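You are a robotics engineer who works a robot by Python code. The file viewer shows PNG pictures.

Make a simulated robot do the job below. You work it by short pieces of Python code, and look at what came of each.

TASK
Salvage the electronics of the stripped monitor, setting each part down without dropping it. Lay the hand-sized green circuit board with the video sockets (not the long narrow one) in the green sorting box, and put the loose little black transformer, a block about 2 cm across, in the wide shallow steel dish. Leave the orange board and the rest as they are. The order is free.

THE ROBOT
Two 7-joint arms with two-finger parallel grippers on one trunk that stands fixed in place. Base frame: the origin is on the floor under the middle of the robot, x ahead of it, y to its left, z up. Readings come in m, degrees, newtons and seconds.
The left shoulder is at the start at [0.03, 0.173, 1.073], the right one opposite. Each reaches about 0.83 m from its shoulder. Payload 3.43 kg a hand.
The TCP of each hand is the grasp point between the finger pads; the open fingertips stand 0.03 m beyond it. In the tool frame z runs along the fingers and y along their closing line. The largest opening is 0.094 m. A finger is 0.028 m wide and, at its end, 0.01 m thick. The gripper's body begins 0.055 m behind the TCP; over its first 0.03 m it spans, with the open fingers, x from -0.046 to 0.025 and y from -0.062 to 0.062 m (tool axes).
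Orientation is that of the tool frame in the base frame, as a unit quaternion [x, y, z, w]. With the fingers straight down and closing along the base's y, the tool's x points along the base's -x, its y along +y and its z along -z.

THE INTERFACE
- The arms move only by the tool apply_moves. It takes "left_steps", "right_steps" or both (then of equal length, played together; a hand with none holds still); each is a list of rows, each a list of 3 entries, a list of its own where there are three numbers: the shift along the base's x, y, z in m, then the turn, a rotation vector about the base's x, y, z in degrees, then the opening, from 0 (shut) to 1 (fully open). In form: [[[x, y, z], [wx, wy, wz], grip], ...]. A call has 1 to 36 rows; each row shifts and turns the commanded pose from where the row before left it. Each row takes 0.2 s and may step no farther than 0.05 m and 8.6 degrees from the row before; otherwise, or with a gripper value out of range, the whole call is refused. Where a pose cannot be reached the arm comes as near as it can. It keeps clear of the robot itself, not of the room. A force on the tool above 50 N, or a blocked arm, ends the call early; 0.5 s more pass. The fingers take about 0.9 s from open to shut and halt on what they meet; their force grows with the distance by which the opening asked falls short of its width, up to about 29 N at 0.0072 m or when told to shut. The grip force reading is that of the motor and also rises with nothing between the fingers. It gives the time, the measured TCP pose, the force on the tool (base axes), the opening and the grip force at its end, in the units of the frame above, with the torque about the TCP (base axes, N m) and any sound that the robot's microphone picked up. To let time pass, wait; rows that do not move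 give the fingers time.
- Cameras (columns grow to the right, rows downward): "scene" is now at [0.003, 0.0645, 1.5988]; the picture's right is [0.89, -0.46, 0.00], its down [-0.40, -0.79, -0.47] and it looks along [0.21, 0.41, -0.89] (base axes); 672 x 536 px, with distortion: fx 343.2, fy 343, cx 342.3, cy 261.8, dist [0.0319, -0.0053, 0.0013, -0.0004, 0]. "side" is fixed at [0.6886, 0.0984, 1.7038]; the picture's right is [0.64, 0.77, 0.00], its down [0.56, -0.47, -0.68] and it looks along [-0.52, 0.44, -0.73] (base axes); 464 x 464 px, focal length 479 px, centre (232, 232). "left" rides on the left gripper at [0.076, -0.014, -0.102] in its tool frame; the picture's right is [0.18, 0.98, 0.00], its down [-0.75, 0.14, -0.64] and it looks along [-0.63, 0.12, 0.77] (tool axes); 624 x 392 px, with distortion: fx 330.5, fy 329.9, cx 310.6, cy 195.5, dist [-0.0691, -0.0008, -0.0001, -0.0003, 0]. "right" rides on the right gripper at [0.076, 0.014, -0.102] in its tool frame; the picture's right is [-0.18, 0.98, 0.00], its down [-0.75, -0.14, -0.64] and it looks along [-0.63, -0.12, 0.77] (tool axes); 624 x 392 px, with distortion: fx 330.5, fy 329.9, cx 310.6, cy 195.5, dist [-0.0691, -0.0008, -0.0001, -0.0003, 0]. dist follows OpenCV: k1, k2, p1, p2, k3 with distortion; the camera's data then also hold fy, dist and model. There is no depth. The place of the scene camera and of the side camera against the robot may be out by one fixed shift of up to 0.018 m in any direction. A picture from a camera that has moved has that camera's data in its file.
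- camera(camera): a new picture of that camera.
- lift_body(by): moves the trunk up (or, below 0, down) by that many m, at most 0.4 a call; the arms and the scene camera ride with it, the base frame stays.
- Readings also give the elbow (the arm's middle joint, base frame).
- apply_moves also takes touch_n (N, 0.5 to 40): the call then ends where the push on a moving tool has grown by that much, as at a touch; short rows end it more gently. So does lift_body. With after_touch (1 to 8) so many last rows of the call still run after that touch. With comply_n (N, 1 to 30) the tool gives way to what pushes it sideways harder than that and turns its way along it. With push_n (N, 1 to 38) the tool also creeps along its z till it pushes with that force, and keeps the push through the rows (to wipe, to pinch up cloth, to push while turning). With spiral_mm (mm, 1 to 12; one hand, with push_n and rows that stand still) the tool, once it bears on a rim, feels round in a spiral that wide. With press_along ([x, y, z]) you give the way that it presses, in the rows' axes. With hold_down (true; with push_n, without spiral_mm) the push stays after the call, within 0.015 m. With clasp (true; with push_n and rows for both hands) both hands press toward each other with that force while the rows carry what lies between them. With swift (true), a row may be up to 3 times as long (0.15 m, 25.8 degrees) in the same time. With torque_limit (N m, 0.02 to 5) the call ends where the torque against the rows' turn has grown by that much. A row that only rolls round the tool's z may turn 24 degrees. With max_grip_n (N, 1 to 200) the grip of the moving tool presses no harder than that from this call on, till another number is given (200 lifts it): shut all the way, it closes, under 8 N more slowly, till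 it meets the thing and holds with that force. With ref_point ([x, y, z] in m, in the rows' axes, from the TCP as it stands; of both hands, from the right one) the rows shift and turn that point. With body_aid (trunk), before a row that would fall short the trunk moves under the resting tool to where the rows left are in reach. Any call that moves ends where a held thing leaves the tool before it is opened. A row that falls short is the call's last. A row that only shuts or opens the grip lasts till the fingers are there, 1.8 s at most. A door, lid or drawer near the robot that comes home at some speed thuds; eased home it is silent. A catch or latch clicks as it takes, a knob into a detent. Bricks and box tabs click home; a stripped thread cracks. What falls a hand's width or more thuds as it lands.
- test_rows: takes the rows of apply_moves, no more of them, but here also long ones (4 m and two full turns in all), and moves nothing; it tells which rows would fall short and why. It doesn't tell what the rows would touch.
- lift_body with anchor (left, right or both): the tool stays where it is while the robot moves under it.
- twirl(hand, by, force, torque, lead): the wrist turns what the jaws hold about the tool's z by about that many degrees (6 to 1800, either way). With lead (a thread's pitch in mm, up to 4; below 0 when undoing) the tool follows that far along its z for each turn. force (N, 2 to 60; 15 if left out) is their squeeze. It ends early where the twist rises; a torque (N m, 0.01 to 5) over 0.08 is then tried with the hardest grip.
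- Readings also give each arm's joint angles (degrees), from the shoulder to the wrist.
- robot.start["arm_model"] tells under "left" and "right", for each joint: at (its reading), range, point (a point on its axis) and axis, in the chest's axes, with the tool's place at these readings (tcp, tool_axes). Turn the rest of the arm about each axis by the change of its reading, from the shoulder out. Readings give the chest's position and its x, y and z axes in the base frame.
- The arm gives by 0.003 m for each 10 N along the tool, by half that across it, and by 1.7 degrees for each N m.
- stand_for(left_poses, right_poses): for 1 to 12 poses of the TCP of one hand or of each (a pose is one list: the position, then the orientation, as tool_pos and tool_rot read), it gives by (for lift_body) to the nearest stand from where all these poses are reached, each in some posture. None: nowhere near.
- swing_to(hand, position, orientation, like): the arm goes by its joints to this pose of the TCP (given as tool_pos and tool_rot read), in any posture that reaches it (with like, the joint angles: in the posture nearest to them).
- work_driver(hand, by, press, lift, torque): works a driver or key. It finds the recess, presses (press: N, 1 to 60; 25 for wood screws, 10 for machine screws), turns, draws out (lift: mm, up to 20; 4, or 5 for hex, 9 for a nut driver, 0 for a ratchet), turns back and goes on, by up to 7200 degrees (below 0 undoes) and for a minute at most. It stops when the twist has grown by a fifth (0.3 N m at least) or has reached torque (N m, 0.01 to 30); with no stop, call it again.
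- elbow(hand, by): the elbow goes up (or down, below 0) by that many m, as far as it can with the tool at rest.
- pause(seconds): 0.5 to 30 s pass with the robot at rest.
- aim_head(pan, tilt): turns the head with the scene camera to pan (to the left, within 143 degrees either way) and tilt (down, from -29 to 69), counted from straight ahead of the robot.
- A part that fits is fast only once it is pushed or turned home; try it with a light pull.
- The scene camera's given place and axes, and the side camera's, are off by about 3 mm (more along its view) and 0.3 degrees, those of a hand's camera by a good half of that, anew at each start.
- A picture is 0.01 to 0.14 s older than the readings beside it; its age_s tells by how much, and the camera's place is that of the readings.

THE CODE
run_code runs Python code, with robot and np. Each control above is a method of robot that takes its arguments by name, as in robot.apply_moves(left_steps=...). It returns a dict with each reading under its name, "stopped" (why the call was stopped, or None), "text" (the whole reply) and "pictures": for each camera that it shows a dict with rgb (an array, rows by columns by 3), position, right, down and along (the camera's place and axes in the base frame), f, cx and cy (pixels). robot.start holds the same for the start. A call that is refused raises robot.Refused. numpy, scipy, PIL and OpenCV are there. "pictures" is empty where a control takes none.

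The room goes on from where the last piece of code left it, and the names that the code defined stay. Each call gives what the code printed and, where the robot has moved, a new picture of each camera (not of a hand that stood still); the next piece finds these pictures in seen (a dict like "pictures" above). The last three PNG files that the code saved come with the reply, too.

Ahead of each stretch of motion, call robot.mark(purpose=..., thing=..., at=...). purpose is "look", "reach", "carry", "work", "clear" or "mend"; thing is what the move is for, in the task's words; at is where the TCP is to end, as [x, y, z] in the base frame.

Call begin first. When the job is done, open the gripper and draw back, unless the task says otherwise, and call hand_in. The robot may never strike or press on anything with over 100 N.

Request:
begin()

```text
The code runs in /workdir/runs/start0.
clock: 0.0
left_tool_pos: [0.2996, 0.4472, 1.0271]
left_tool_rot: [0.0, 1.0, 0.0, 0.001]
left_ft_force: [0.0, 0.8, -0.5]
left_wrist_torque: [-0.01, 0.02, 0.02]
left_width: 0.094
left_gripper_force: 0.1
left_joint angles: [35.1, 2.2, -1.9, 109.8, -19.0, 57.1, -28.1]
left_elbow: [0.0669, 0.3106, 1.3644]
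right_tool_pos: [0.452, 0.0847, 1.0158]
right_tool_rot: [0.0, 1.0, 0.0, 0.001]
right_ft_force: [1.0, -0.6, 0.4]
right_wrist_torque: [-0.01, 0.0, 0.02]
right_width: 0.094
right_gripper_force: 0.0
right_joint angles: [-41.2, 45.7, -10.3, 81.6, -10.3, 64.7, 38.7]
right_elbow: [0.229, -0.0883, 1.3172]
trunk travel left (down, up): [-0.19, 0.22]
chest position: [-0.0003, -0.0004, 1.0731]
chest axes: [[1.0, 0.0, 0.0], [0.0, 1.0, 0.0], [0.0, 0.0, 1.0]]
head pan, tilt: [62.9, 62.3]
at 0 s; pictures: scene, right, left, side
```

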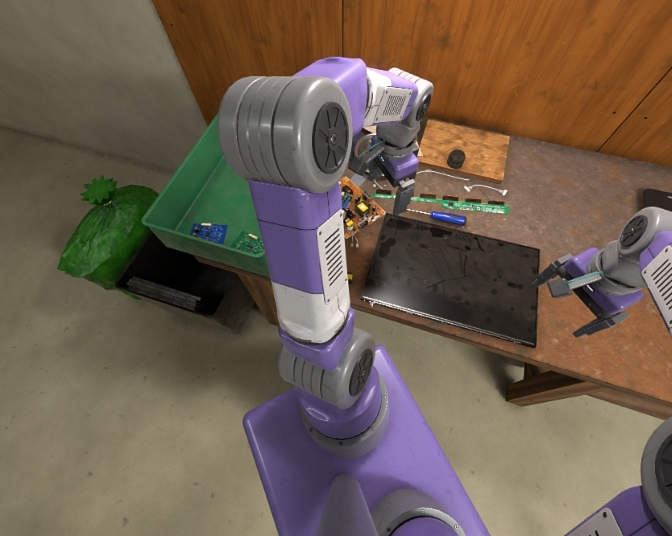

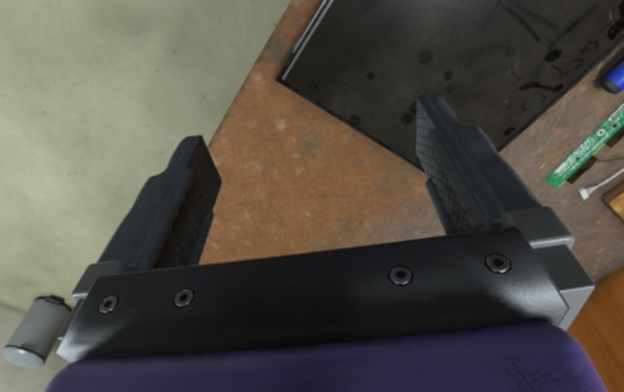

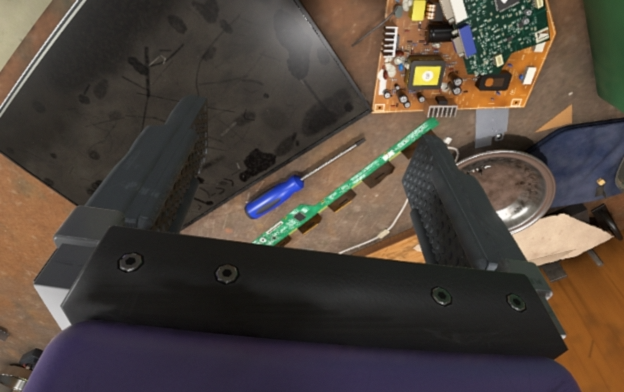

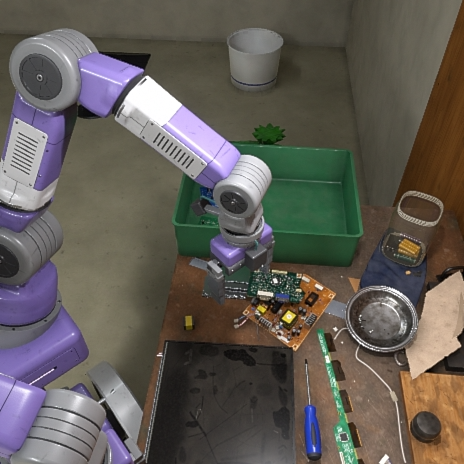

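```python
from PIL import Image
import cv2, json
S=robot.start
print(S.keys())
P=S['pictures']
for k,p in P.items():
    print(k,{a:b for a,b in p.items() if a!='rgb'})
def crop(p,box,s,name):
    im=Image.fromarray(np.asarray(p['rgb']).astype(np.uint8)).crop(box)
    im=im.resize((im.width*s,im.height*s),Image.BICUBIC); im.save(name)
crop(P['side'],(160,230,360,380),6,'a.png')
crop(P['left'],(340,0,624,180),4,'b.png')
crop(P['scene'],(300,130,460,310),6,'c.png')
print(S['arm_model'])
```

```text
dict_keys(['stopped', 'text', 'clock', 'left_tool_pos', 'left_tool_rot', 'left_ft_force', 'left_wrist_torque', 'left_width', 'left_gripper_force', 'left_joint angles', 'left_elbow', 'right_tool_pos', 'right_tool_rot', 'right_ft_force', 'right_wrist_torque', 'right_width', 'right_gripper_force', 'right_joint angles', 'right_elbow', 'trunk travel left (down, up)', 'chest position', 'chest axes', 'head pan, tilt', 'pictures', 'arm_model'])
scene {'position': array([0.003 , 0.0645, 1.5988]), 'right': array([ 0.8899, -0.4562,  0.    ]), 'down': array([-0.4038, -0.7875, -0.4655]), 'along': array([ 0.2124,  0.4143, -0.885 ]), 'f': 343.2, 'cx': 342.3, 'cy': 261.8, 'fy': 343.0, 'dist': array([ 0.0319, -0.0053,  0.0013, -0.0004,  0.    ]), 'model': 'radial', 'age_s': 0.032}
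right {'position': array([0.3756, 0.0995, 1.1176]), 'right': array([1.855e-01, 9.826e-01, 1.000e-04]), 'down': array([ 0.7533, -0.1423,  0.6421]), 'along': array([ 0.6311, -0.1191, -0.7665]), 'f': 330.5, 'cx': 310.6, 'cy': 195.5, 'fy': 329.9, 'dist': array([-0.0691, -0.0008, -0.0001, -0.0003,  0.    ]), 'model': 'radial', 'age_s': 0.024}
left {'position': array([0.2233, 0.4329, 1.1274]), 'right': array([-0.1855,  0.9826,  0.0017]), 'down': array([0.7536, 0.1411, 0.642 ]), 'along': array([ 0.6307,  0.1203, -0.7667]), 'f': 330.5, 'cx': 310.6, 'cy': 195.5, 'fy': 329.9, 'dist': array([-0.0691, -0.0008, -0.0001, -0.0003,  0.    ]), 'model': 'radial', 'age_s': 0.027}
side {'position': array([0.6886, 0.0984, 1.7038]), 'right': array([0.6431, 0.7657, 0.    ]), 'down': array([ 0.5617, -0.4718, -0.6796]), 'along': array([-0.5204,  0.4371, -0.7335]), 'f': 479.1, 'cx': 232.0, 'cy': 232.0, 'age_s': 0.087}
{'left': {'at': [35.09, 2.25, -1.88, 109.76, -18.96, 57.08, -28.11], 'range': [[-129.0, 129.0], [-84.0, 118.0], [-147.0, 147.0], [2.0, 147.0], [-164.0, 164.0], [-115.0, 115.0], [-172.0, 172.0]], 'point': [[0.03, 0.1192, -0.1485], [0.03, 0.1734, 0.0], [0.0331, 0.2086, 0.09], [0.0687, 0.3103, 0.2915], [0.1499, 0.3667, 0.2679], [0.2997, 0.4468, 0.158], [0.2997, 0.4468, 0.088]], 'axis': [[0.0, 0.3429, 0.9394], [-0.5749, 0.7686, -0.2806], [-0.0321, -0.3638, -0.9309], [-0.6013, 0.751, -0.2728], [-0.7405, -0.3955, 0.5434], [-0.4712, 0.882, 0.0], [0.0, 0.0, 1.0]], 'slides': [False, False, False, False, False, False, False], 'tcp': [0.2997, 0.4468, -0.047], 'tool_axes': [[-1.0, 0.0, 0.0], [0.0, 1.0, 0.0], [0.0, 0.0, -1.0]]}, 'right': {'at': [-41.24, 45.71, -10.26, 81.6, -10.33, 64.71, 38.69], 'range': [[-129.0, 129.0], [-84.0, 118.0], [-147.0, 147.0], [2.0, 147.0], [-164.0, 164.0], [-115.0,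 115.0], [-172.0, 172.0]], 'point': [[0.03, -0.1192, -0.1485], [0.03, -0.1734, 0.0], [0.0821, -0.1537, 0.0791], [0.226, -0.0885, 0.2441], [0.3089, -0.0304, 0.235], [0.4517, 0.084, 0.1486], [0.4518, 0.084, 0.0786]], 'axis': [[0.0, 0.3429, -0.9394], [-0.6592, 0.7064, 0.2578], [0.5382, 0.2038, 0.8178], [-0.5551, 0.8158, 0.1621], [0.706, 0.5652, -0.4268], [-0.625, 0.7806, -0.0001], [0.0003, 0.0001, -1.0]], 'slides': [False, False, False, False, False, False, False], 'tcp': [0.4518, 0.084, -0.0564], 'tool_axes': [[-1.0, 0.0001, -0.0003], [0.0001, 1.0, 0.0001], [0.0003, 0.0001, -1.0]]}}
at 0 s; pictures: a.png, b.png, c.png
```

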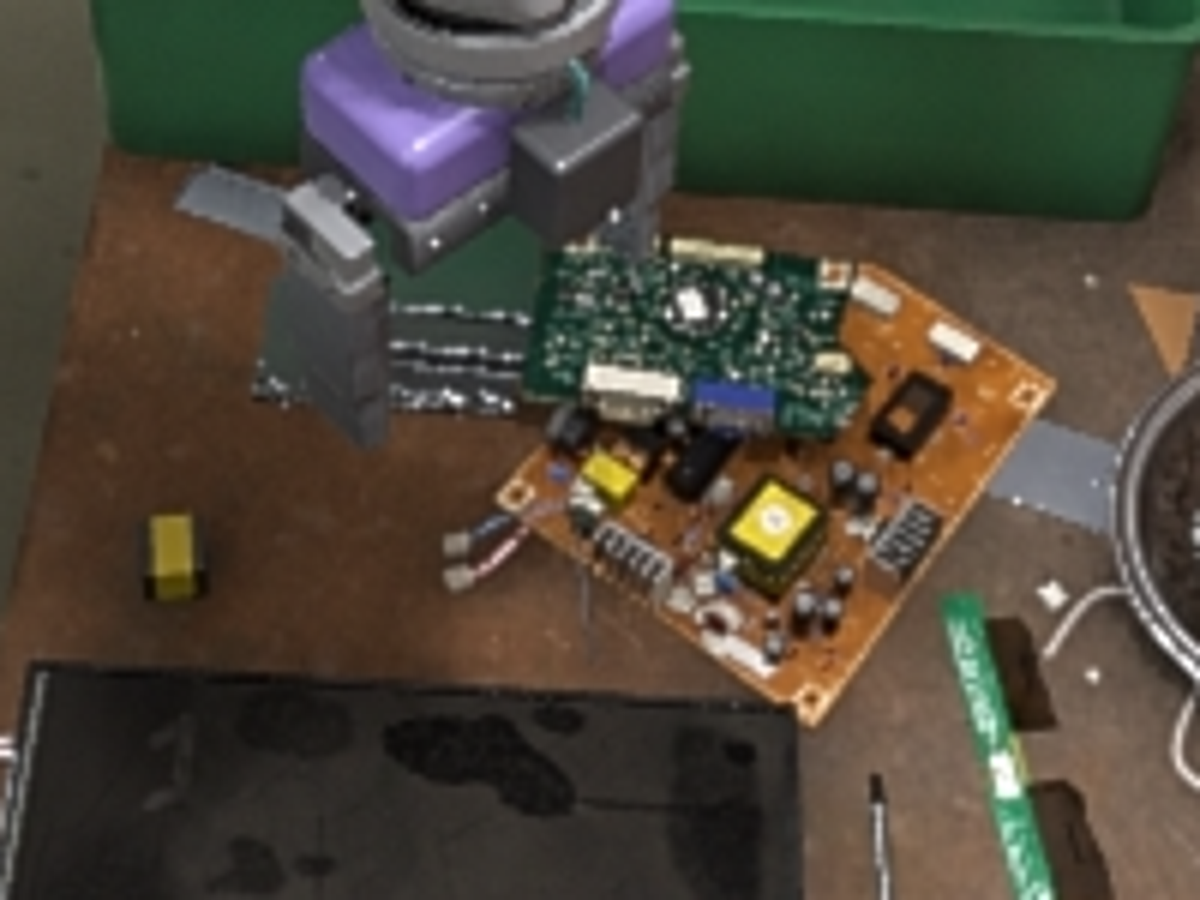

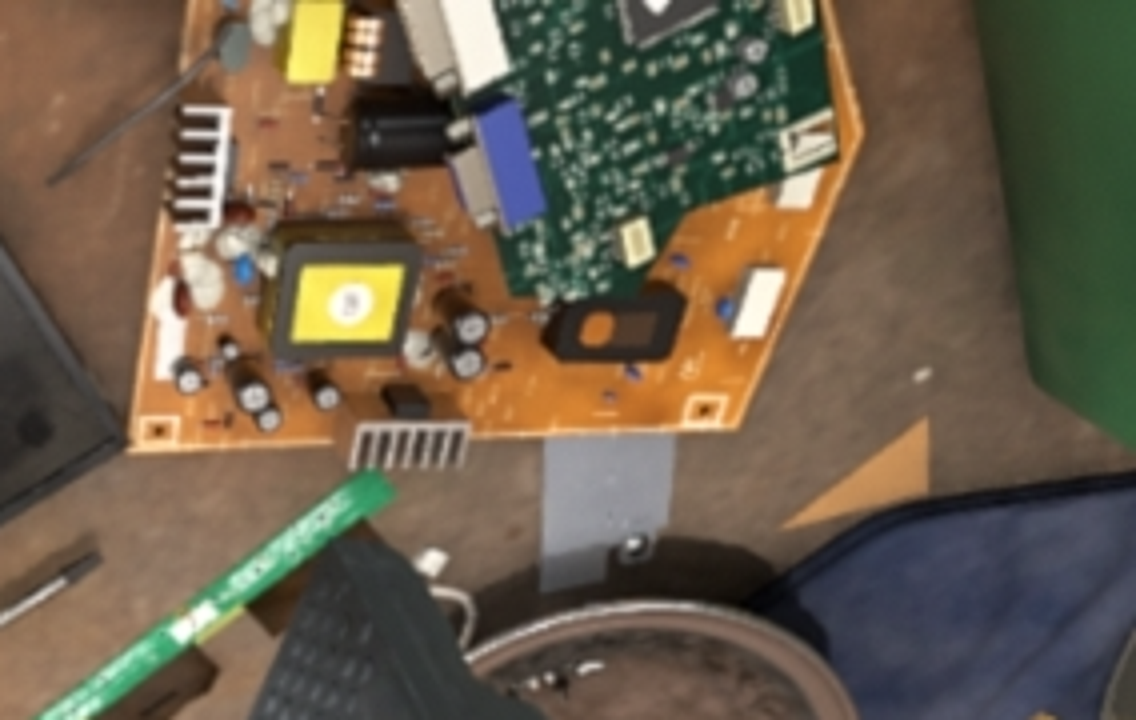

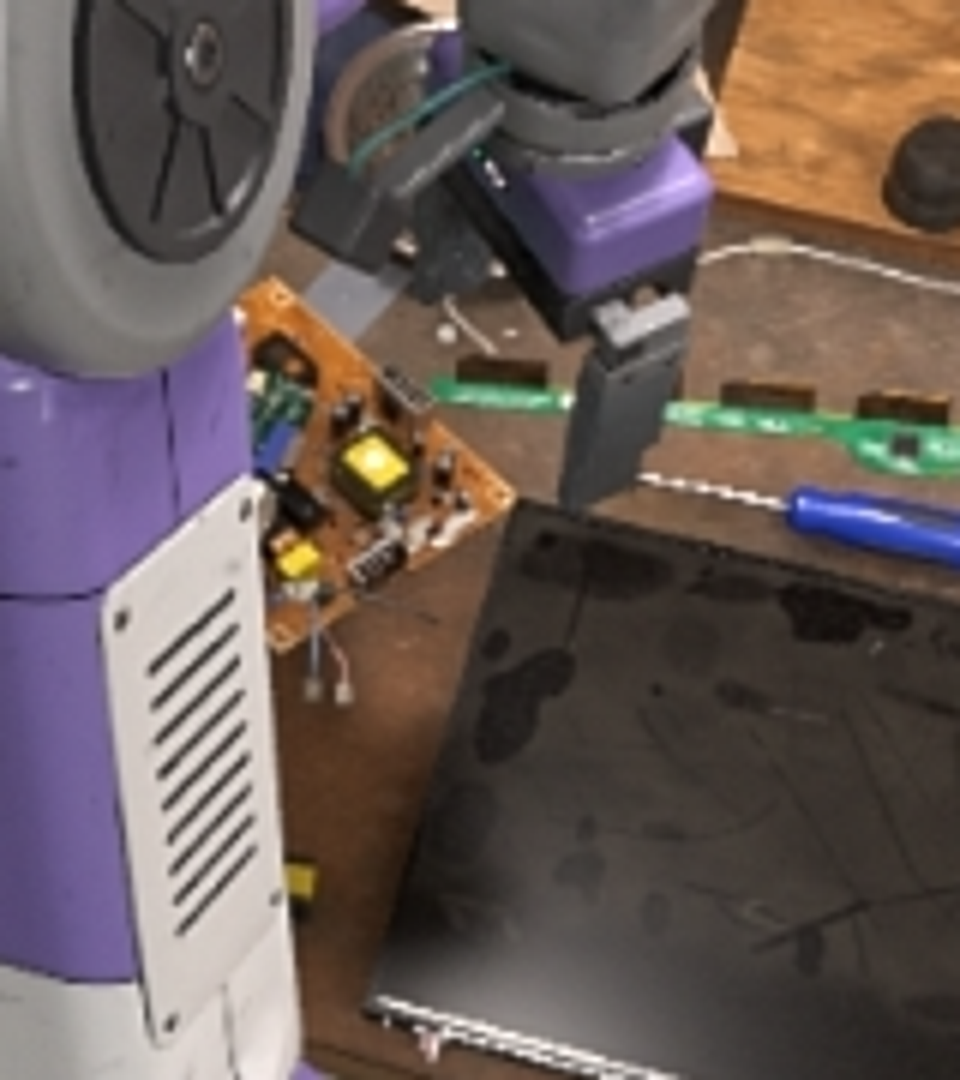

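```python
from scipy.spatial.transform import Rotation as R
np.set_printoptions(precision=4,suppress=True)
def Kof(p): return np.array([[p['f'],0,p['cx']],[0,p.get('fy',p['f']),p['cy']],[0,0,1.]])
def Dof(p): return np.array(p.get('dist',np.zeros(5)),float)
def Rof(p): return np.array([p['right'],p['down'],p['along']],float)
def ray(p,u,v):
    x=cv2.undistortPoints(np.array([[[u,v]]],float),Kof(p),Dof(p))[0,0]
    d=Rof(p).T@np.array([x[0],x[1],1]); return np.array(p['position'],float),d/np.linalg.norm(d)
def onz(p,u,v,z):
    o,d=ray(p,u,v); return o+d*(z-o[2])/d[2]
def proj(p,X):
    X=np.atleast_2d(np.array(X,float)); c=(X-p['position'])@Rof(p).T
    return cv2.projectPoints(c,np.zeros(3),np.zeros(3),Kof(p),Dof(p))[0][:,0]
def tri(*obs):
    A=np.zeros((3,3));b=np.zeros(3);rs=[]
    for p,u,v in obs:
        o,d=ray(p,u,v);M=np.eye(3)-np.outer(d,d);A+=M;b+=M@o;rs.append((o,M))
    X=np.linalg.solve(A,b); return X,[round(float(np.linalg.norm(M@(X-o))),4) for o,M in rs]
def un(box,s): return lambda x,y:(box[0]+(x+.5)/s-.5,box[1]+(y+.5)/s-.5)
a=un((160,230),6);b=un((340,0),4);c=un((300,130),6)
sd,lf,sc=P['side'],P['left'],P['scene']
print('hole1',tri((sd,*a(808,700)),(lf,*b(158,431)),(sc,*c(497,494))))
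print('hole2',tri((sd,*a(1026,395)),(lf,*b(705,410)),(sc,*c(278,292))))
print('big trafo',tri((sd,*a(773,519)),(lf,*b(350,301)),(sc,*c(372,460))))
print('vga',tri((sd,*a(735,396)),(lf,*b(512,162))))
print('black',tri((sd,*a(905,417)),(lf,*b(596,329))))
print('chip',tri((sd,*a(692,303)),(lf,*b(655,0))))
print('conn',tri((sd,*a(833,362)),(lf,*b(636,241))))
print('conn2',tri((sd,*a(835,273)),(lf,*b(808,140))))
print('block',tri((sd,*a(172,543)),(sc,*c(297,878))))
print('speck',tri((sd,*a(1091,280)),(lf,*b(922,374))))
print('tri',tri((sd,*a(1130,285)),(lf,*b(926,417))))
print('panel',tri((sd,*a(30,662)),(sc,*c(362,1015))))
for i in range(2):
    for k in ['side','scene','left']:
        r=robot.camera(camera=k)
print(r.keys())
def avg(k,n=8):
    ps=[robot.camera(camera=k)['pictures'][k] for i in range(n)]
    p=dict(ps[-1]);p['rgb']=np.mean([np.asarray(q['rgb'],float) for q in ps],0).round().astype(np.uint8);return p
sd0=avg('side');sc0=avg('scene');lf0=avg('left')
crop(sd0,(160,130,464,400),4,'a.png')
crop(sc0,(130,100,400,320),4,'c.png')
crop(lf0,(340,0,624,280),4,'b.png')
```

```text
hole1 (array([0.3743, 0.5401, 0.7765]), [0.0023, 0.0054, 0.0056])
hole2 (array([0.3357, 0.696 , 0.7808]), [0.0014, 0.0071, 0.0069])
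big trafo (array([0.3208, 0.5704, 0.801 ]), [0.0017, 0.0054, 0.005])
vga (array([0.2751, 0.5941, 0.804 ]), [0.0008, 0.0008])
black (array([0.3141, 0.6496, 0.7807]), [0.0015, 0.0015])
chip (array([0.2352, 0.6085, 0.8088]), [0.0014, 0.0014])
conn (array([0.2862, 0.636 , 0.7998]), [0.0011, 0.0011])
conn2 (array([0.2545, 0.6697, 0.7954]), [0.0016, 0.0016])
block (array([0.1903, 0.392 , 0.8049]), [0.0001, 0.0001])
speck (array([0.3088, 0.7691, 0.7616]), [0.0016, 0.0016])
tri (array([0.3208, 0.7795, 0.7616]), [0.0015, 0.0015])
panel (array([0.1888, 0.329 , 0.7892]), [0.0005, 0.0005])
dict_keys(['stopped', 'text', 'taken', 'pictures'])
at 0 s; pictures: a.png, c.png, b.png
```

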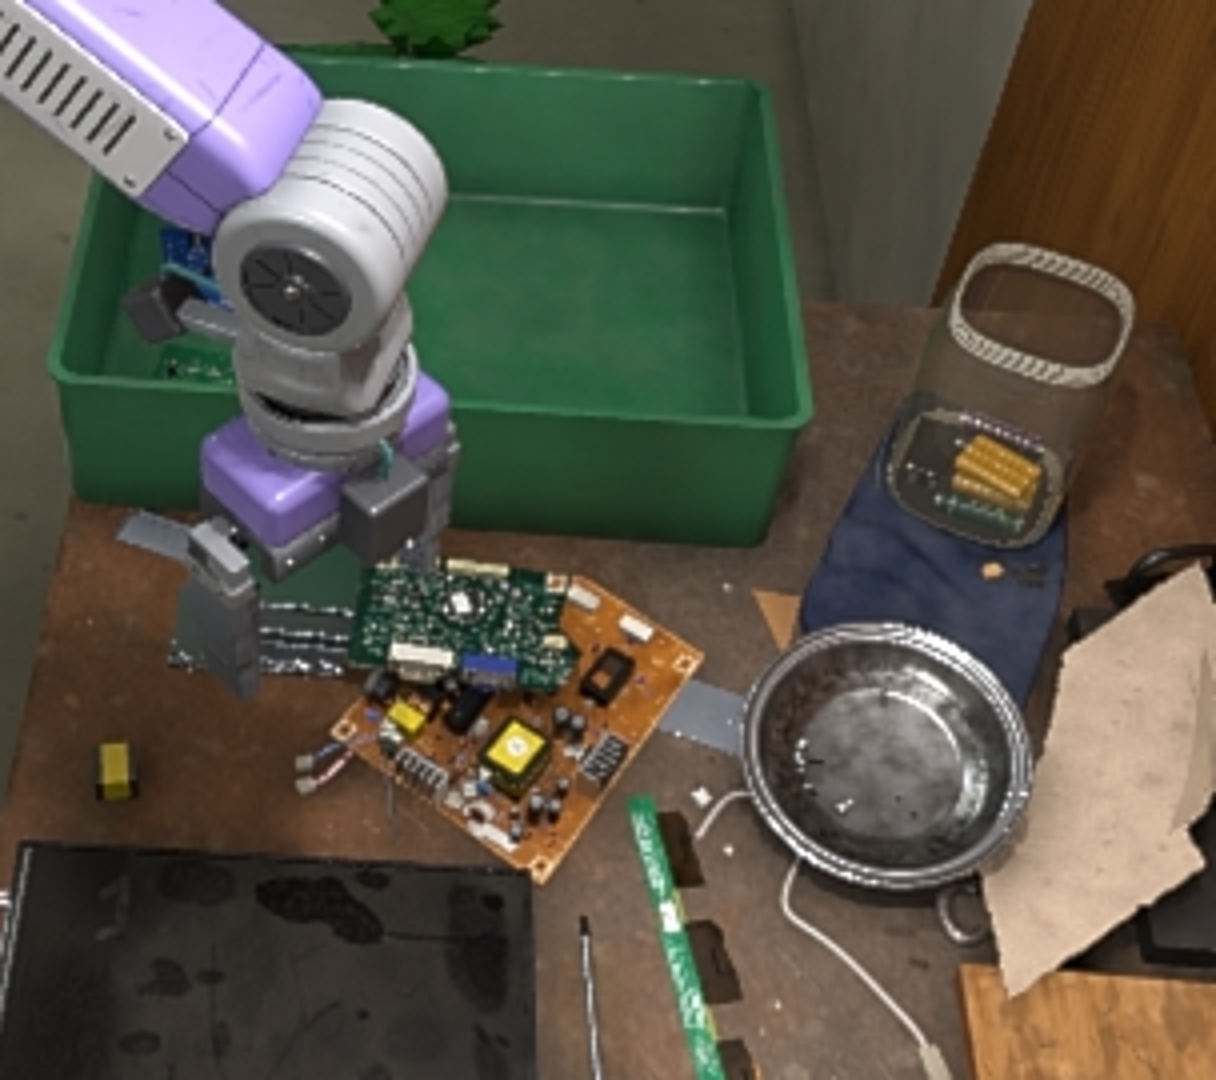

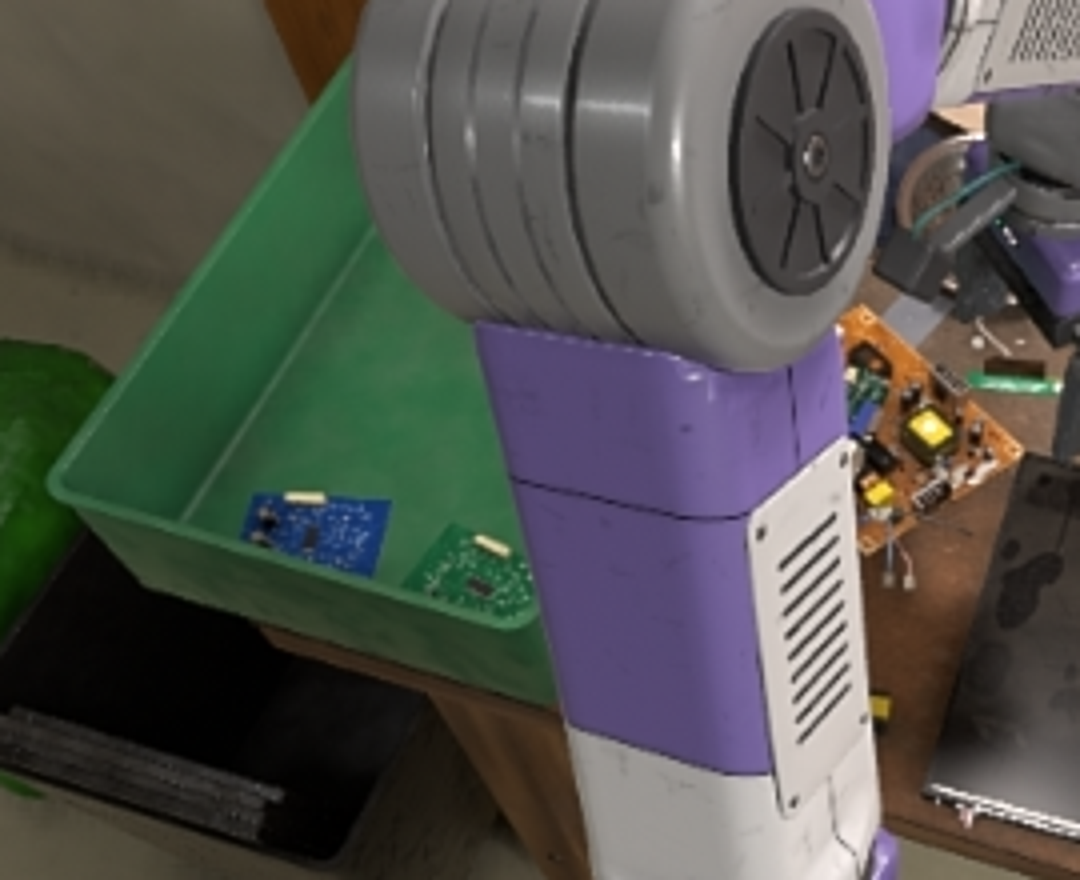

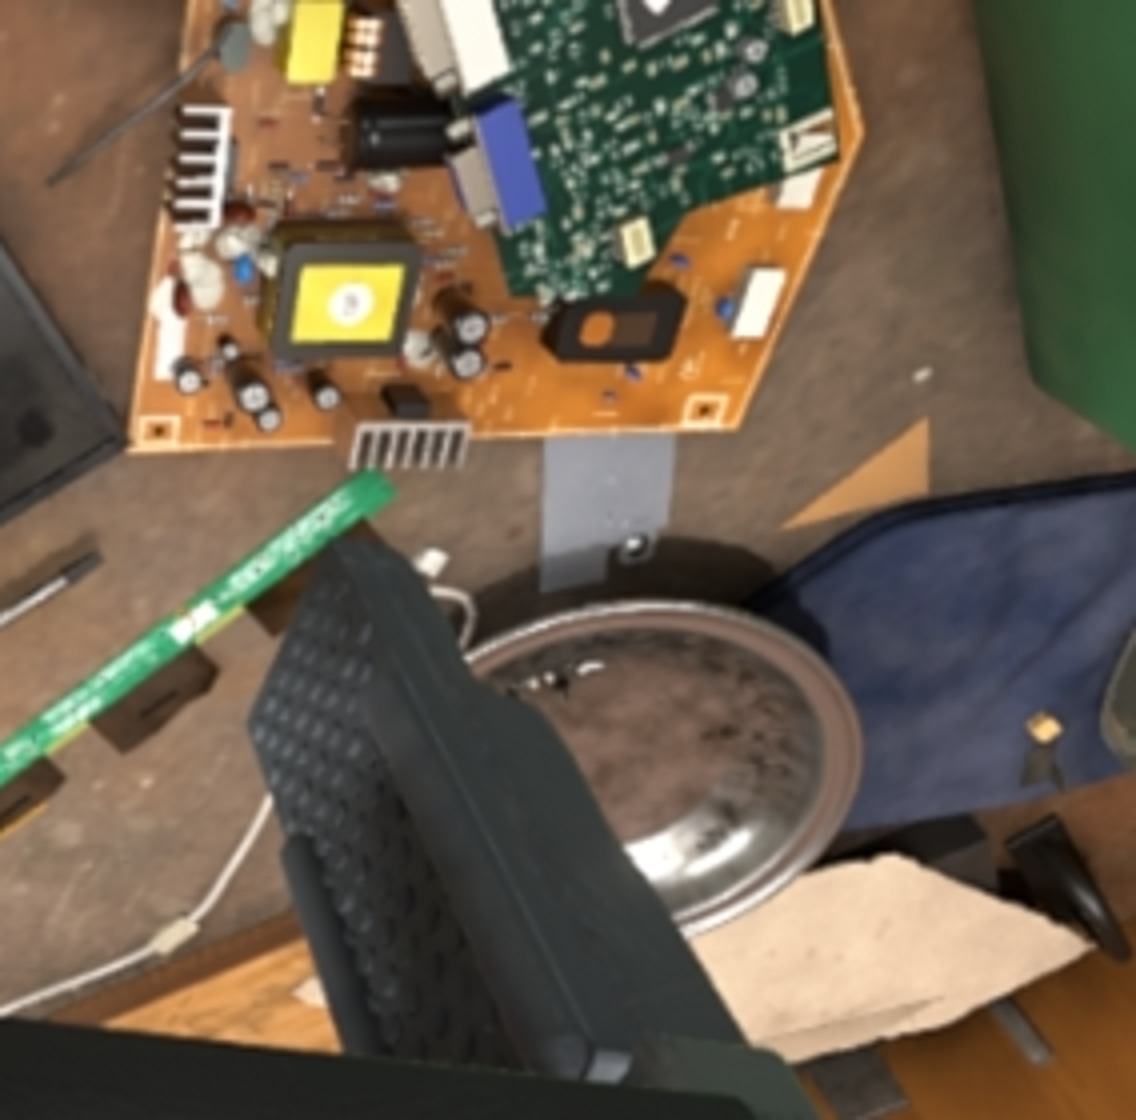

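```python
rt0=avg('right')
crop(sc0,(380,120,660,360),4,'a.png')
crop(rt0,(260,0,624,260),3,'b.png')
crop(lf0,(0,0,400,280),3,'c.png')
```

```text
at 0 s; pictures: a.png, b.png, c.png
```

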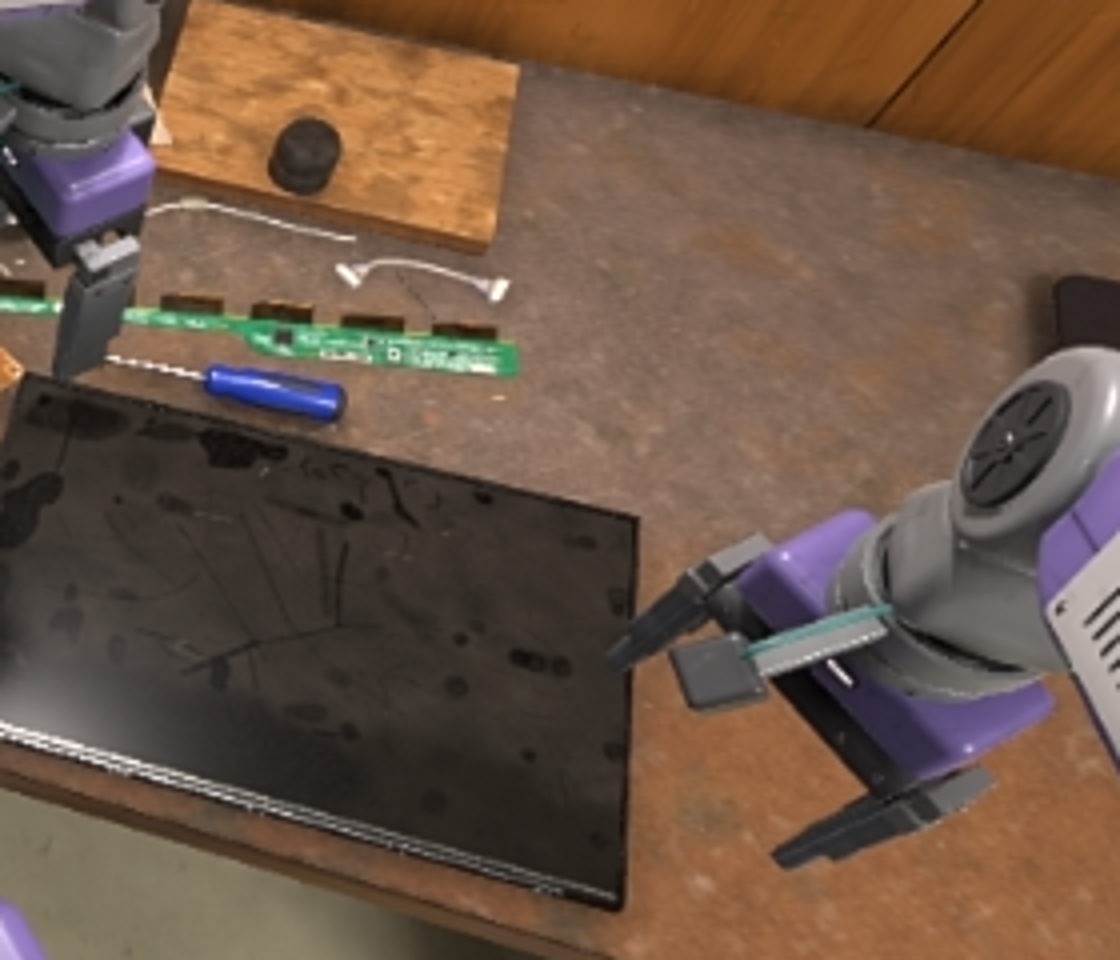

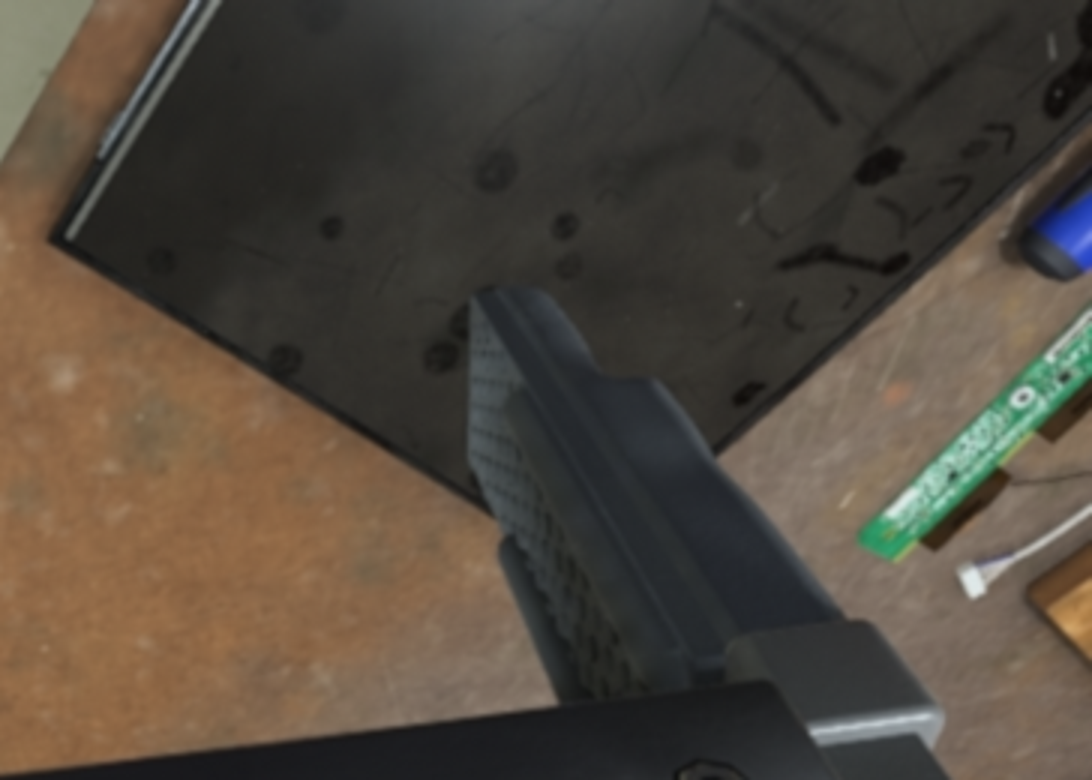

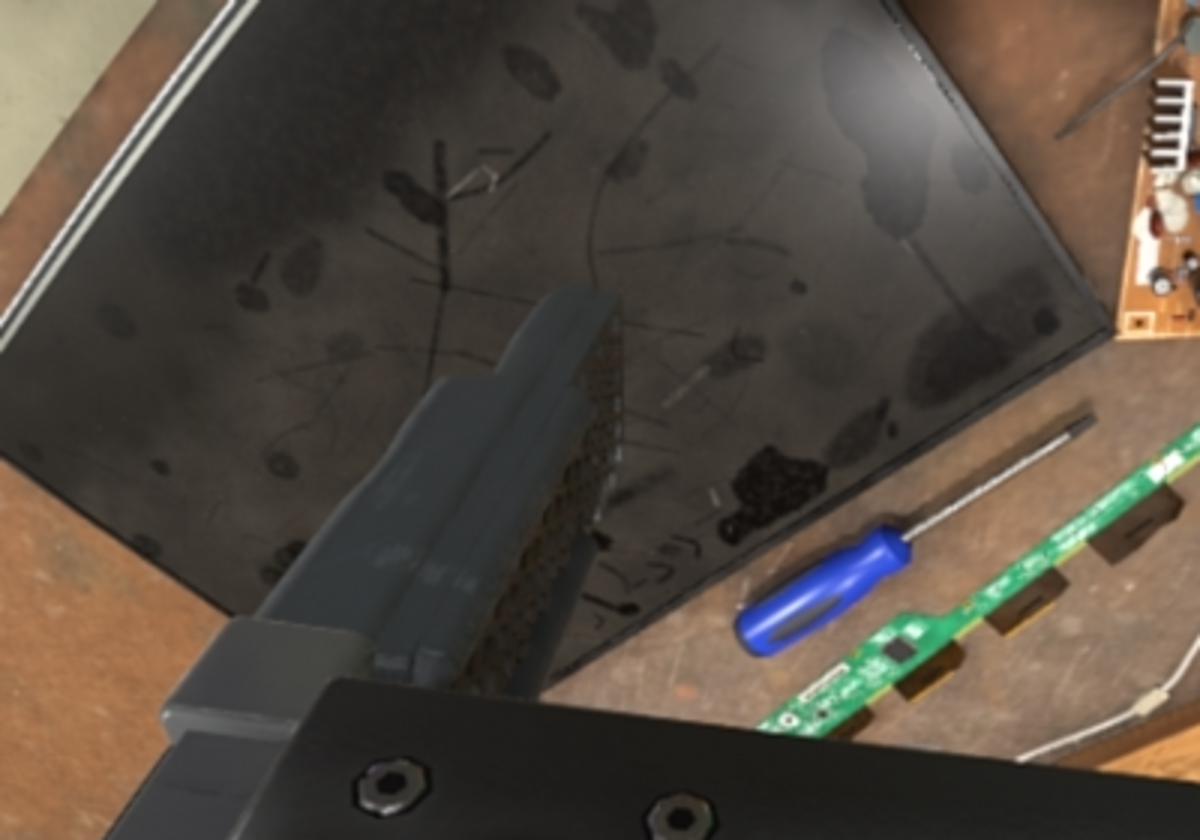

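```python
from scipy.optimize import least_squares
d=un((380,120),4);e=un((260,0),3);f_=un((0,0),3);g=un((160,130),4);h=un((130,100),4)
cams={'sd':sd0,'sc':sc0,'lf':lf0,'rt':rt0}
pts={
'hole1':{'sd':a(808,700),'lf':b(158,431),'sc':c(497,494)},
'hole2':{'sd':a(1026,395),'lf':b(705,410),'sc':c(278,292)},
'bigtr':{'sd':a(773,519),'lf':b(350,301),'sc':c(372,460)},
'vga':{'sd':a(735,396),'lf':b(512,162)},
'conn':{'sd':a(833,362),'lf':b(636,241)},
'conn2':{'sd':a(835,273),'lf':b(808,140)},
'speck':{'sd':a(1091,280),'lf':b(922,374)},
'tri':{'sd':a(1130,285),'lf':b(926,417)},
'panel':{'sd':a(30,662),'sc':c(362,1015)},
'ring':{'lf':f_(789,720),'rt':e(1022,397),'sc':d(394,354)},
'red':{'lf':f_(686,692),'rt':e(897,392),'sc':d(431,419)},
'spot1':{'lf':f_(160,467),'rt':e(331,227),'sc':d(528,755)},
'spot2':{'lf':f_(283,464),'rt':e(495,171),'sc':d(456,686)},
'spot3':{'lf':f_(798,288),'sc':d(118,499)},
'spot4':{'lf':f_(1045,320),'sd':a(740,751),'sc':c(545,540)},
'spot5':{'rt':e(566,225),'sc':d(461,638)},
'chip':{'lf':f_(899,650),'sc':d(284,337),'sd':(343.5,437.5)},
'wconn':{'lf':f_(1152,701),'sc':d(193,204),'sd':g(935,1063)},
'wconn2':{'rt':e(972,581),'sc':d(499,290)},
'pcorner':{'rt':e(52,239),'sc':d(623,908)},
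'sdtip':{'lf':f_(1095,418),'sd':a(876,775)},
'boxc':{'sd':g(55,372),'sc':h(520,626)},
}
pts.pop('boxc')
def adj(p,x):
    q=dict(p);Rr=R.from_rotvec(x[3:6]).as_matrix()
    q['position']=np.array(p['position'])+x[:3]
    for k in['right','down','along']:q[k]=Rr@np.array(p[k])
    return q
def bundle(cams,pts,verbose=True):
    names=list(cams);pn=list(pts)
    X0=[tri(*[(cams[k],*uv) for k,uv in pts[n].items()])[0] for n in pn]
    def res(x):
        r=[];C={}
        for i,k in enumerate(names):
            xi=x[6*i:6*i+6];C[k]=adj(cams[k],xi)
            fx=k[:2] in('sd','sc')
            r+=list(xi[:3]/(0.01 if fx else 0.0017))+list(xi[3:]/np.radians(0.25 if fx else .15))
        X=x[6*len(names):].reshape(-1,3)
        for n,Xi in zip(pn,X):
            for k,uv in pts[n].items(): r+=list((proj(C[k],Xi)[0]-uv)/0.5)
        return np.array(r)
    s=least_squares(res,np.r_[np.zeros(6*len(names)),np.ravel(X0)],loss='soft_l1',x_scale=0.01)
    C={k:adj(cams[k],s.x[6*i:6*i+6]) for i,k in enumerate(names)}
    X=dict(zip(pn,s.x[6*len(names):].reshape(-1,3)))
    offs={k:s.x[6*i:6*i+6] for i,k in enumerate(names)}
    if verbose:
        for k in names: print(k,offs[k][:3],np.degrees(offs[k][3:]))
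        for n in pn: print(n,X[n],[round(float(np.linalg.norm(proj(C[k],X[n])[0]-uv)),1) for k,uv in pts[n].items()])
    return C,X,offs
C,X,offs=bundle(cams,pts)
def ortho(p,z,x0,x1,y0,y1,res,name,grid=0.05):
    xs=np.arange(x0,x1,res);ys=np.arange(y1,y0,-res)
    G=np.stack([*np.meshgrid(xs,ys),np.full((len(ys),len(xs)),z)],-1).reshape(-1,3)
    uv=proj(p,G).reshape(len(ys),len(xs),2).astype(np.float32)
    im=cv2.remap(np.asarray(p['rgb']).astype(np.uint8),uv[...,0],uv[...,1],cv2.INTER_CUBIC)
    for x in np.arange(np.ceil(x0/grid)*grid,x1,grid):
        u=int(round((x-x0)/res));cv2.putText(im,'%.2f'%x,(u+2,12),0,0.45,(255,255,0),1)
        for y in np.arange(np.ceil(y0/grid)*grid,y1,grid):
            v=int(round((y1-y)/res));cv2.drawMarker(im,(u,v),(0,255,255),0,7,1)
    for y in np.arange(np.ceil(y0/grid)*grid,y1,grid):
        v=int(round((y1-y)/res));cv2.putText(im,'%.2f'%y,(2,v-2),0,0.45,(255,255,0),1)
    if name: Image.fromarray(im).save(name)
    return im
ortho(C['sd'],0.80,0.1,0.55,0.3,0.9,0.0005,'a.png');
ortho(C['lf'],0.80,0.1,0.55,0.3,0.9,0.0005,'b.png');
```

```text
sd [ 0.0038  0.0019 -0.0026] [-0.0003 -0.1241  0.1624]
sc [-0.0064  0.     -0.0102] [-0.0652  0.003   0.1604]
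lf [-0.0001  0.0001  0.0004] [ 0.0685  0.0251 -0.2201]
rt [ 0.0001 -0.0002 -0.0001] [-0.0593  0.0148  0.0249]
hole1 [0.3754 0.5452 0.7608] [0.4, 0.1, 0.3]
hole2 [0.3354 0.7056 0.7629] [0.2, 0.1, 0.5]
bigtr [0.3208 0.5774 0.7831] [0.1, 0.0, 0.1]
vga [0.2769 0.5983 0.795 ] [0.1, 0.0]
conn [0.2883 0.6404 0.792 ] [0.1, 0.0]
conn2 [0.2561 0.6745 0.7873] [0.2, 0.1]
speck [0.3114 0.7728 0.7565] [0.1, 0.0]
tri [0.3235 0.783  0.7568] [0.0, 0.0]
panel [0.1842 0.3333 0.7672] [0.1, 0.2]
ring [0.634  0.43   0.7593] [0.2, 0.1, 0.0]
red [0.6244 0.3732 0.7567] [0.1, 0.1, 0.3]
spot1 [0.5096 0.138  0.7705] [0.3, 0.2, 0.3]
spot2 [0.4997 0.1953 0.7696] [0.1, 0.1, 0.2]
spot3 [0.3811 0.4116 0.7706] [0.0, 0.1]
spot4 [0.3773 0.5067 0.77  ] [0.1, 0.2, 0.1]
spot5 [0.5228 0.2206 0.7709] [0.1, 0.2]
chip [0.5737 0.4811 0.7558] [0.1, 0.1, 0.2]
wconn [0.5836 0.6208 0.7595] [0.1, 0.3, 0.1]
wconn2 [0.7404 0.442  0.7599] [0.0, 0.0]
pcorner [0.4968 0.0393 0.7676] [0.2, 0.3]
sdtip [0.4152 0.5376 0.7706] [0.1, 0.1]
at 0 s; pictures: a.png, b.png
```

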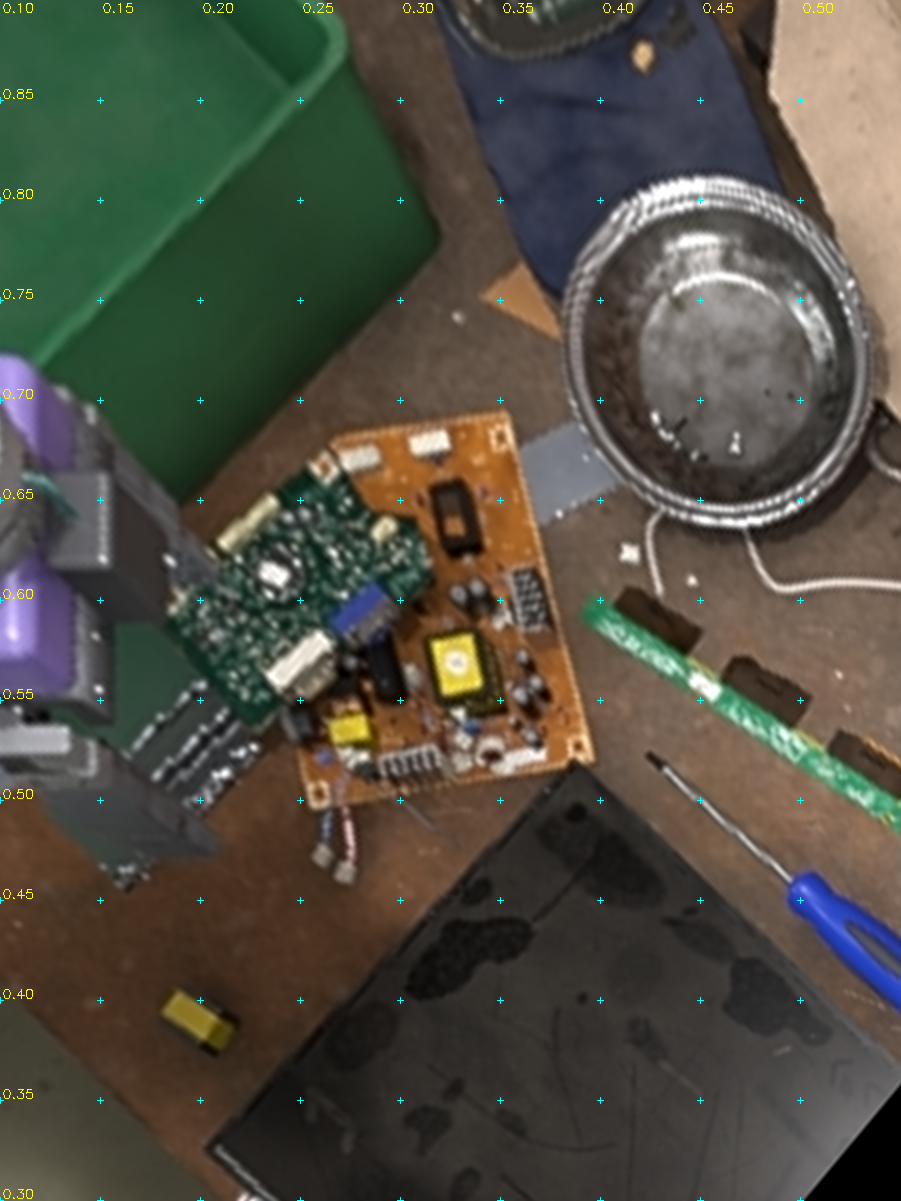

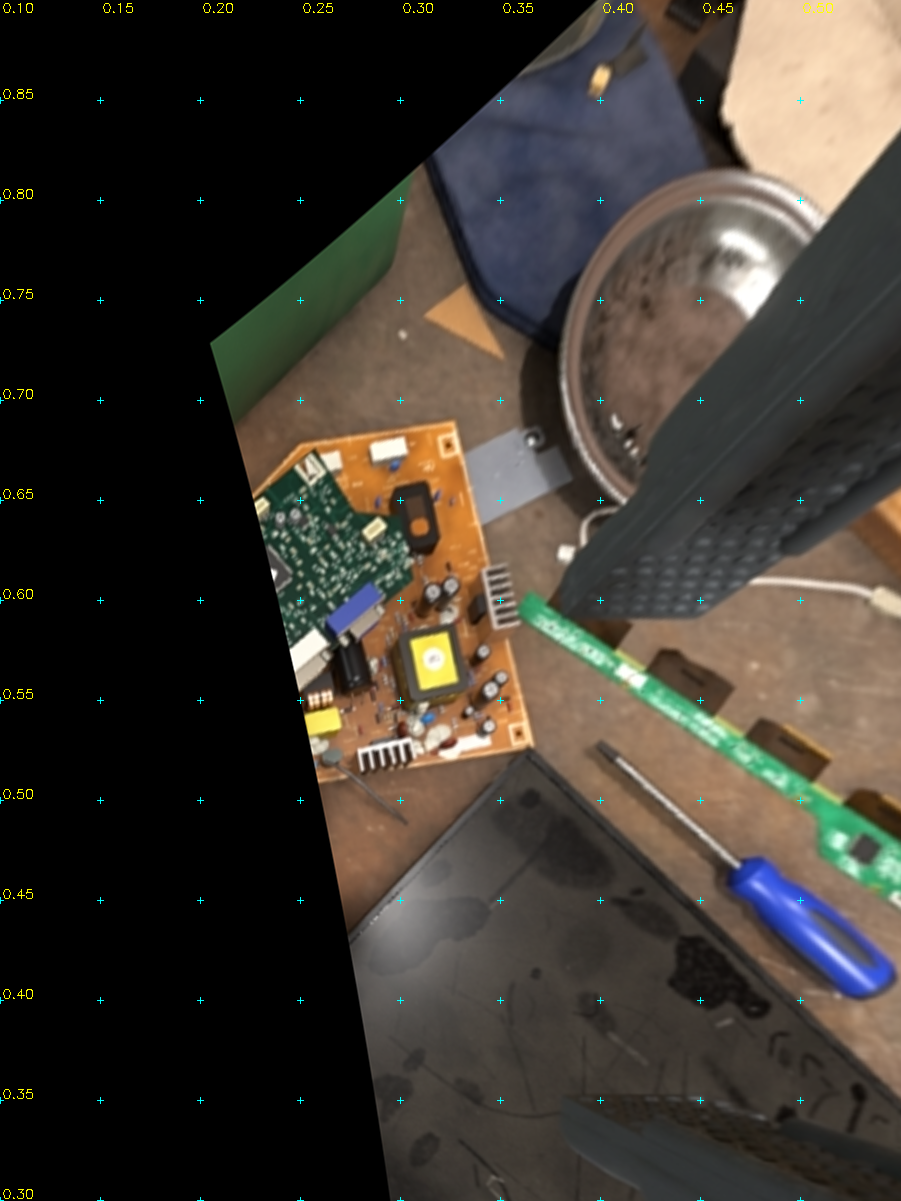

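```python
crop(sd0,(176,308,202,338),30,'a.png')
print(tri((C['sd'],*a(172,543)),(C['sc'],*c(297,878))))
i1=ortho(C['sd'],0.778,0.15,0.24,0.35,0.44,0.00015,None,0.01)
i2=ortho(C['sc'],0.778,0.15,0.24,0.35,0.44,0.00015,None,0.01)
Image.fromarray(np.hstack([i1,i2])).save('b.png')
i1=ortho(C['sd'],0.786,0.15,0.35,0.5,0.72,0.0003,None,0.02)
i2=ortho(C['lf'],0.786,0.15,0.35,0.5,0.72,0.0003,None,0.02)
Image.fromarray(np.hstack([i1,i2])).save('c.png')
```

```text
(array([0.1856, 0.3973, 0.7831]), [0.0011, 0.0011])
at 0 s; pictures: a.png, b.png, c.png
```

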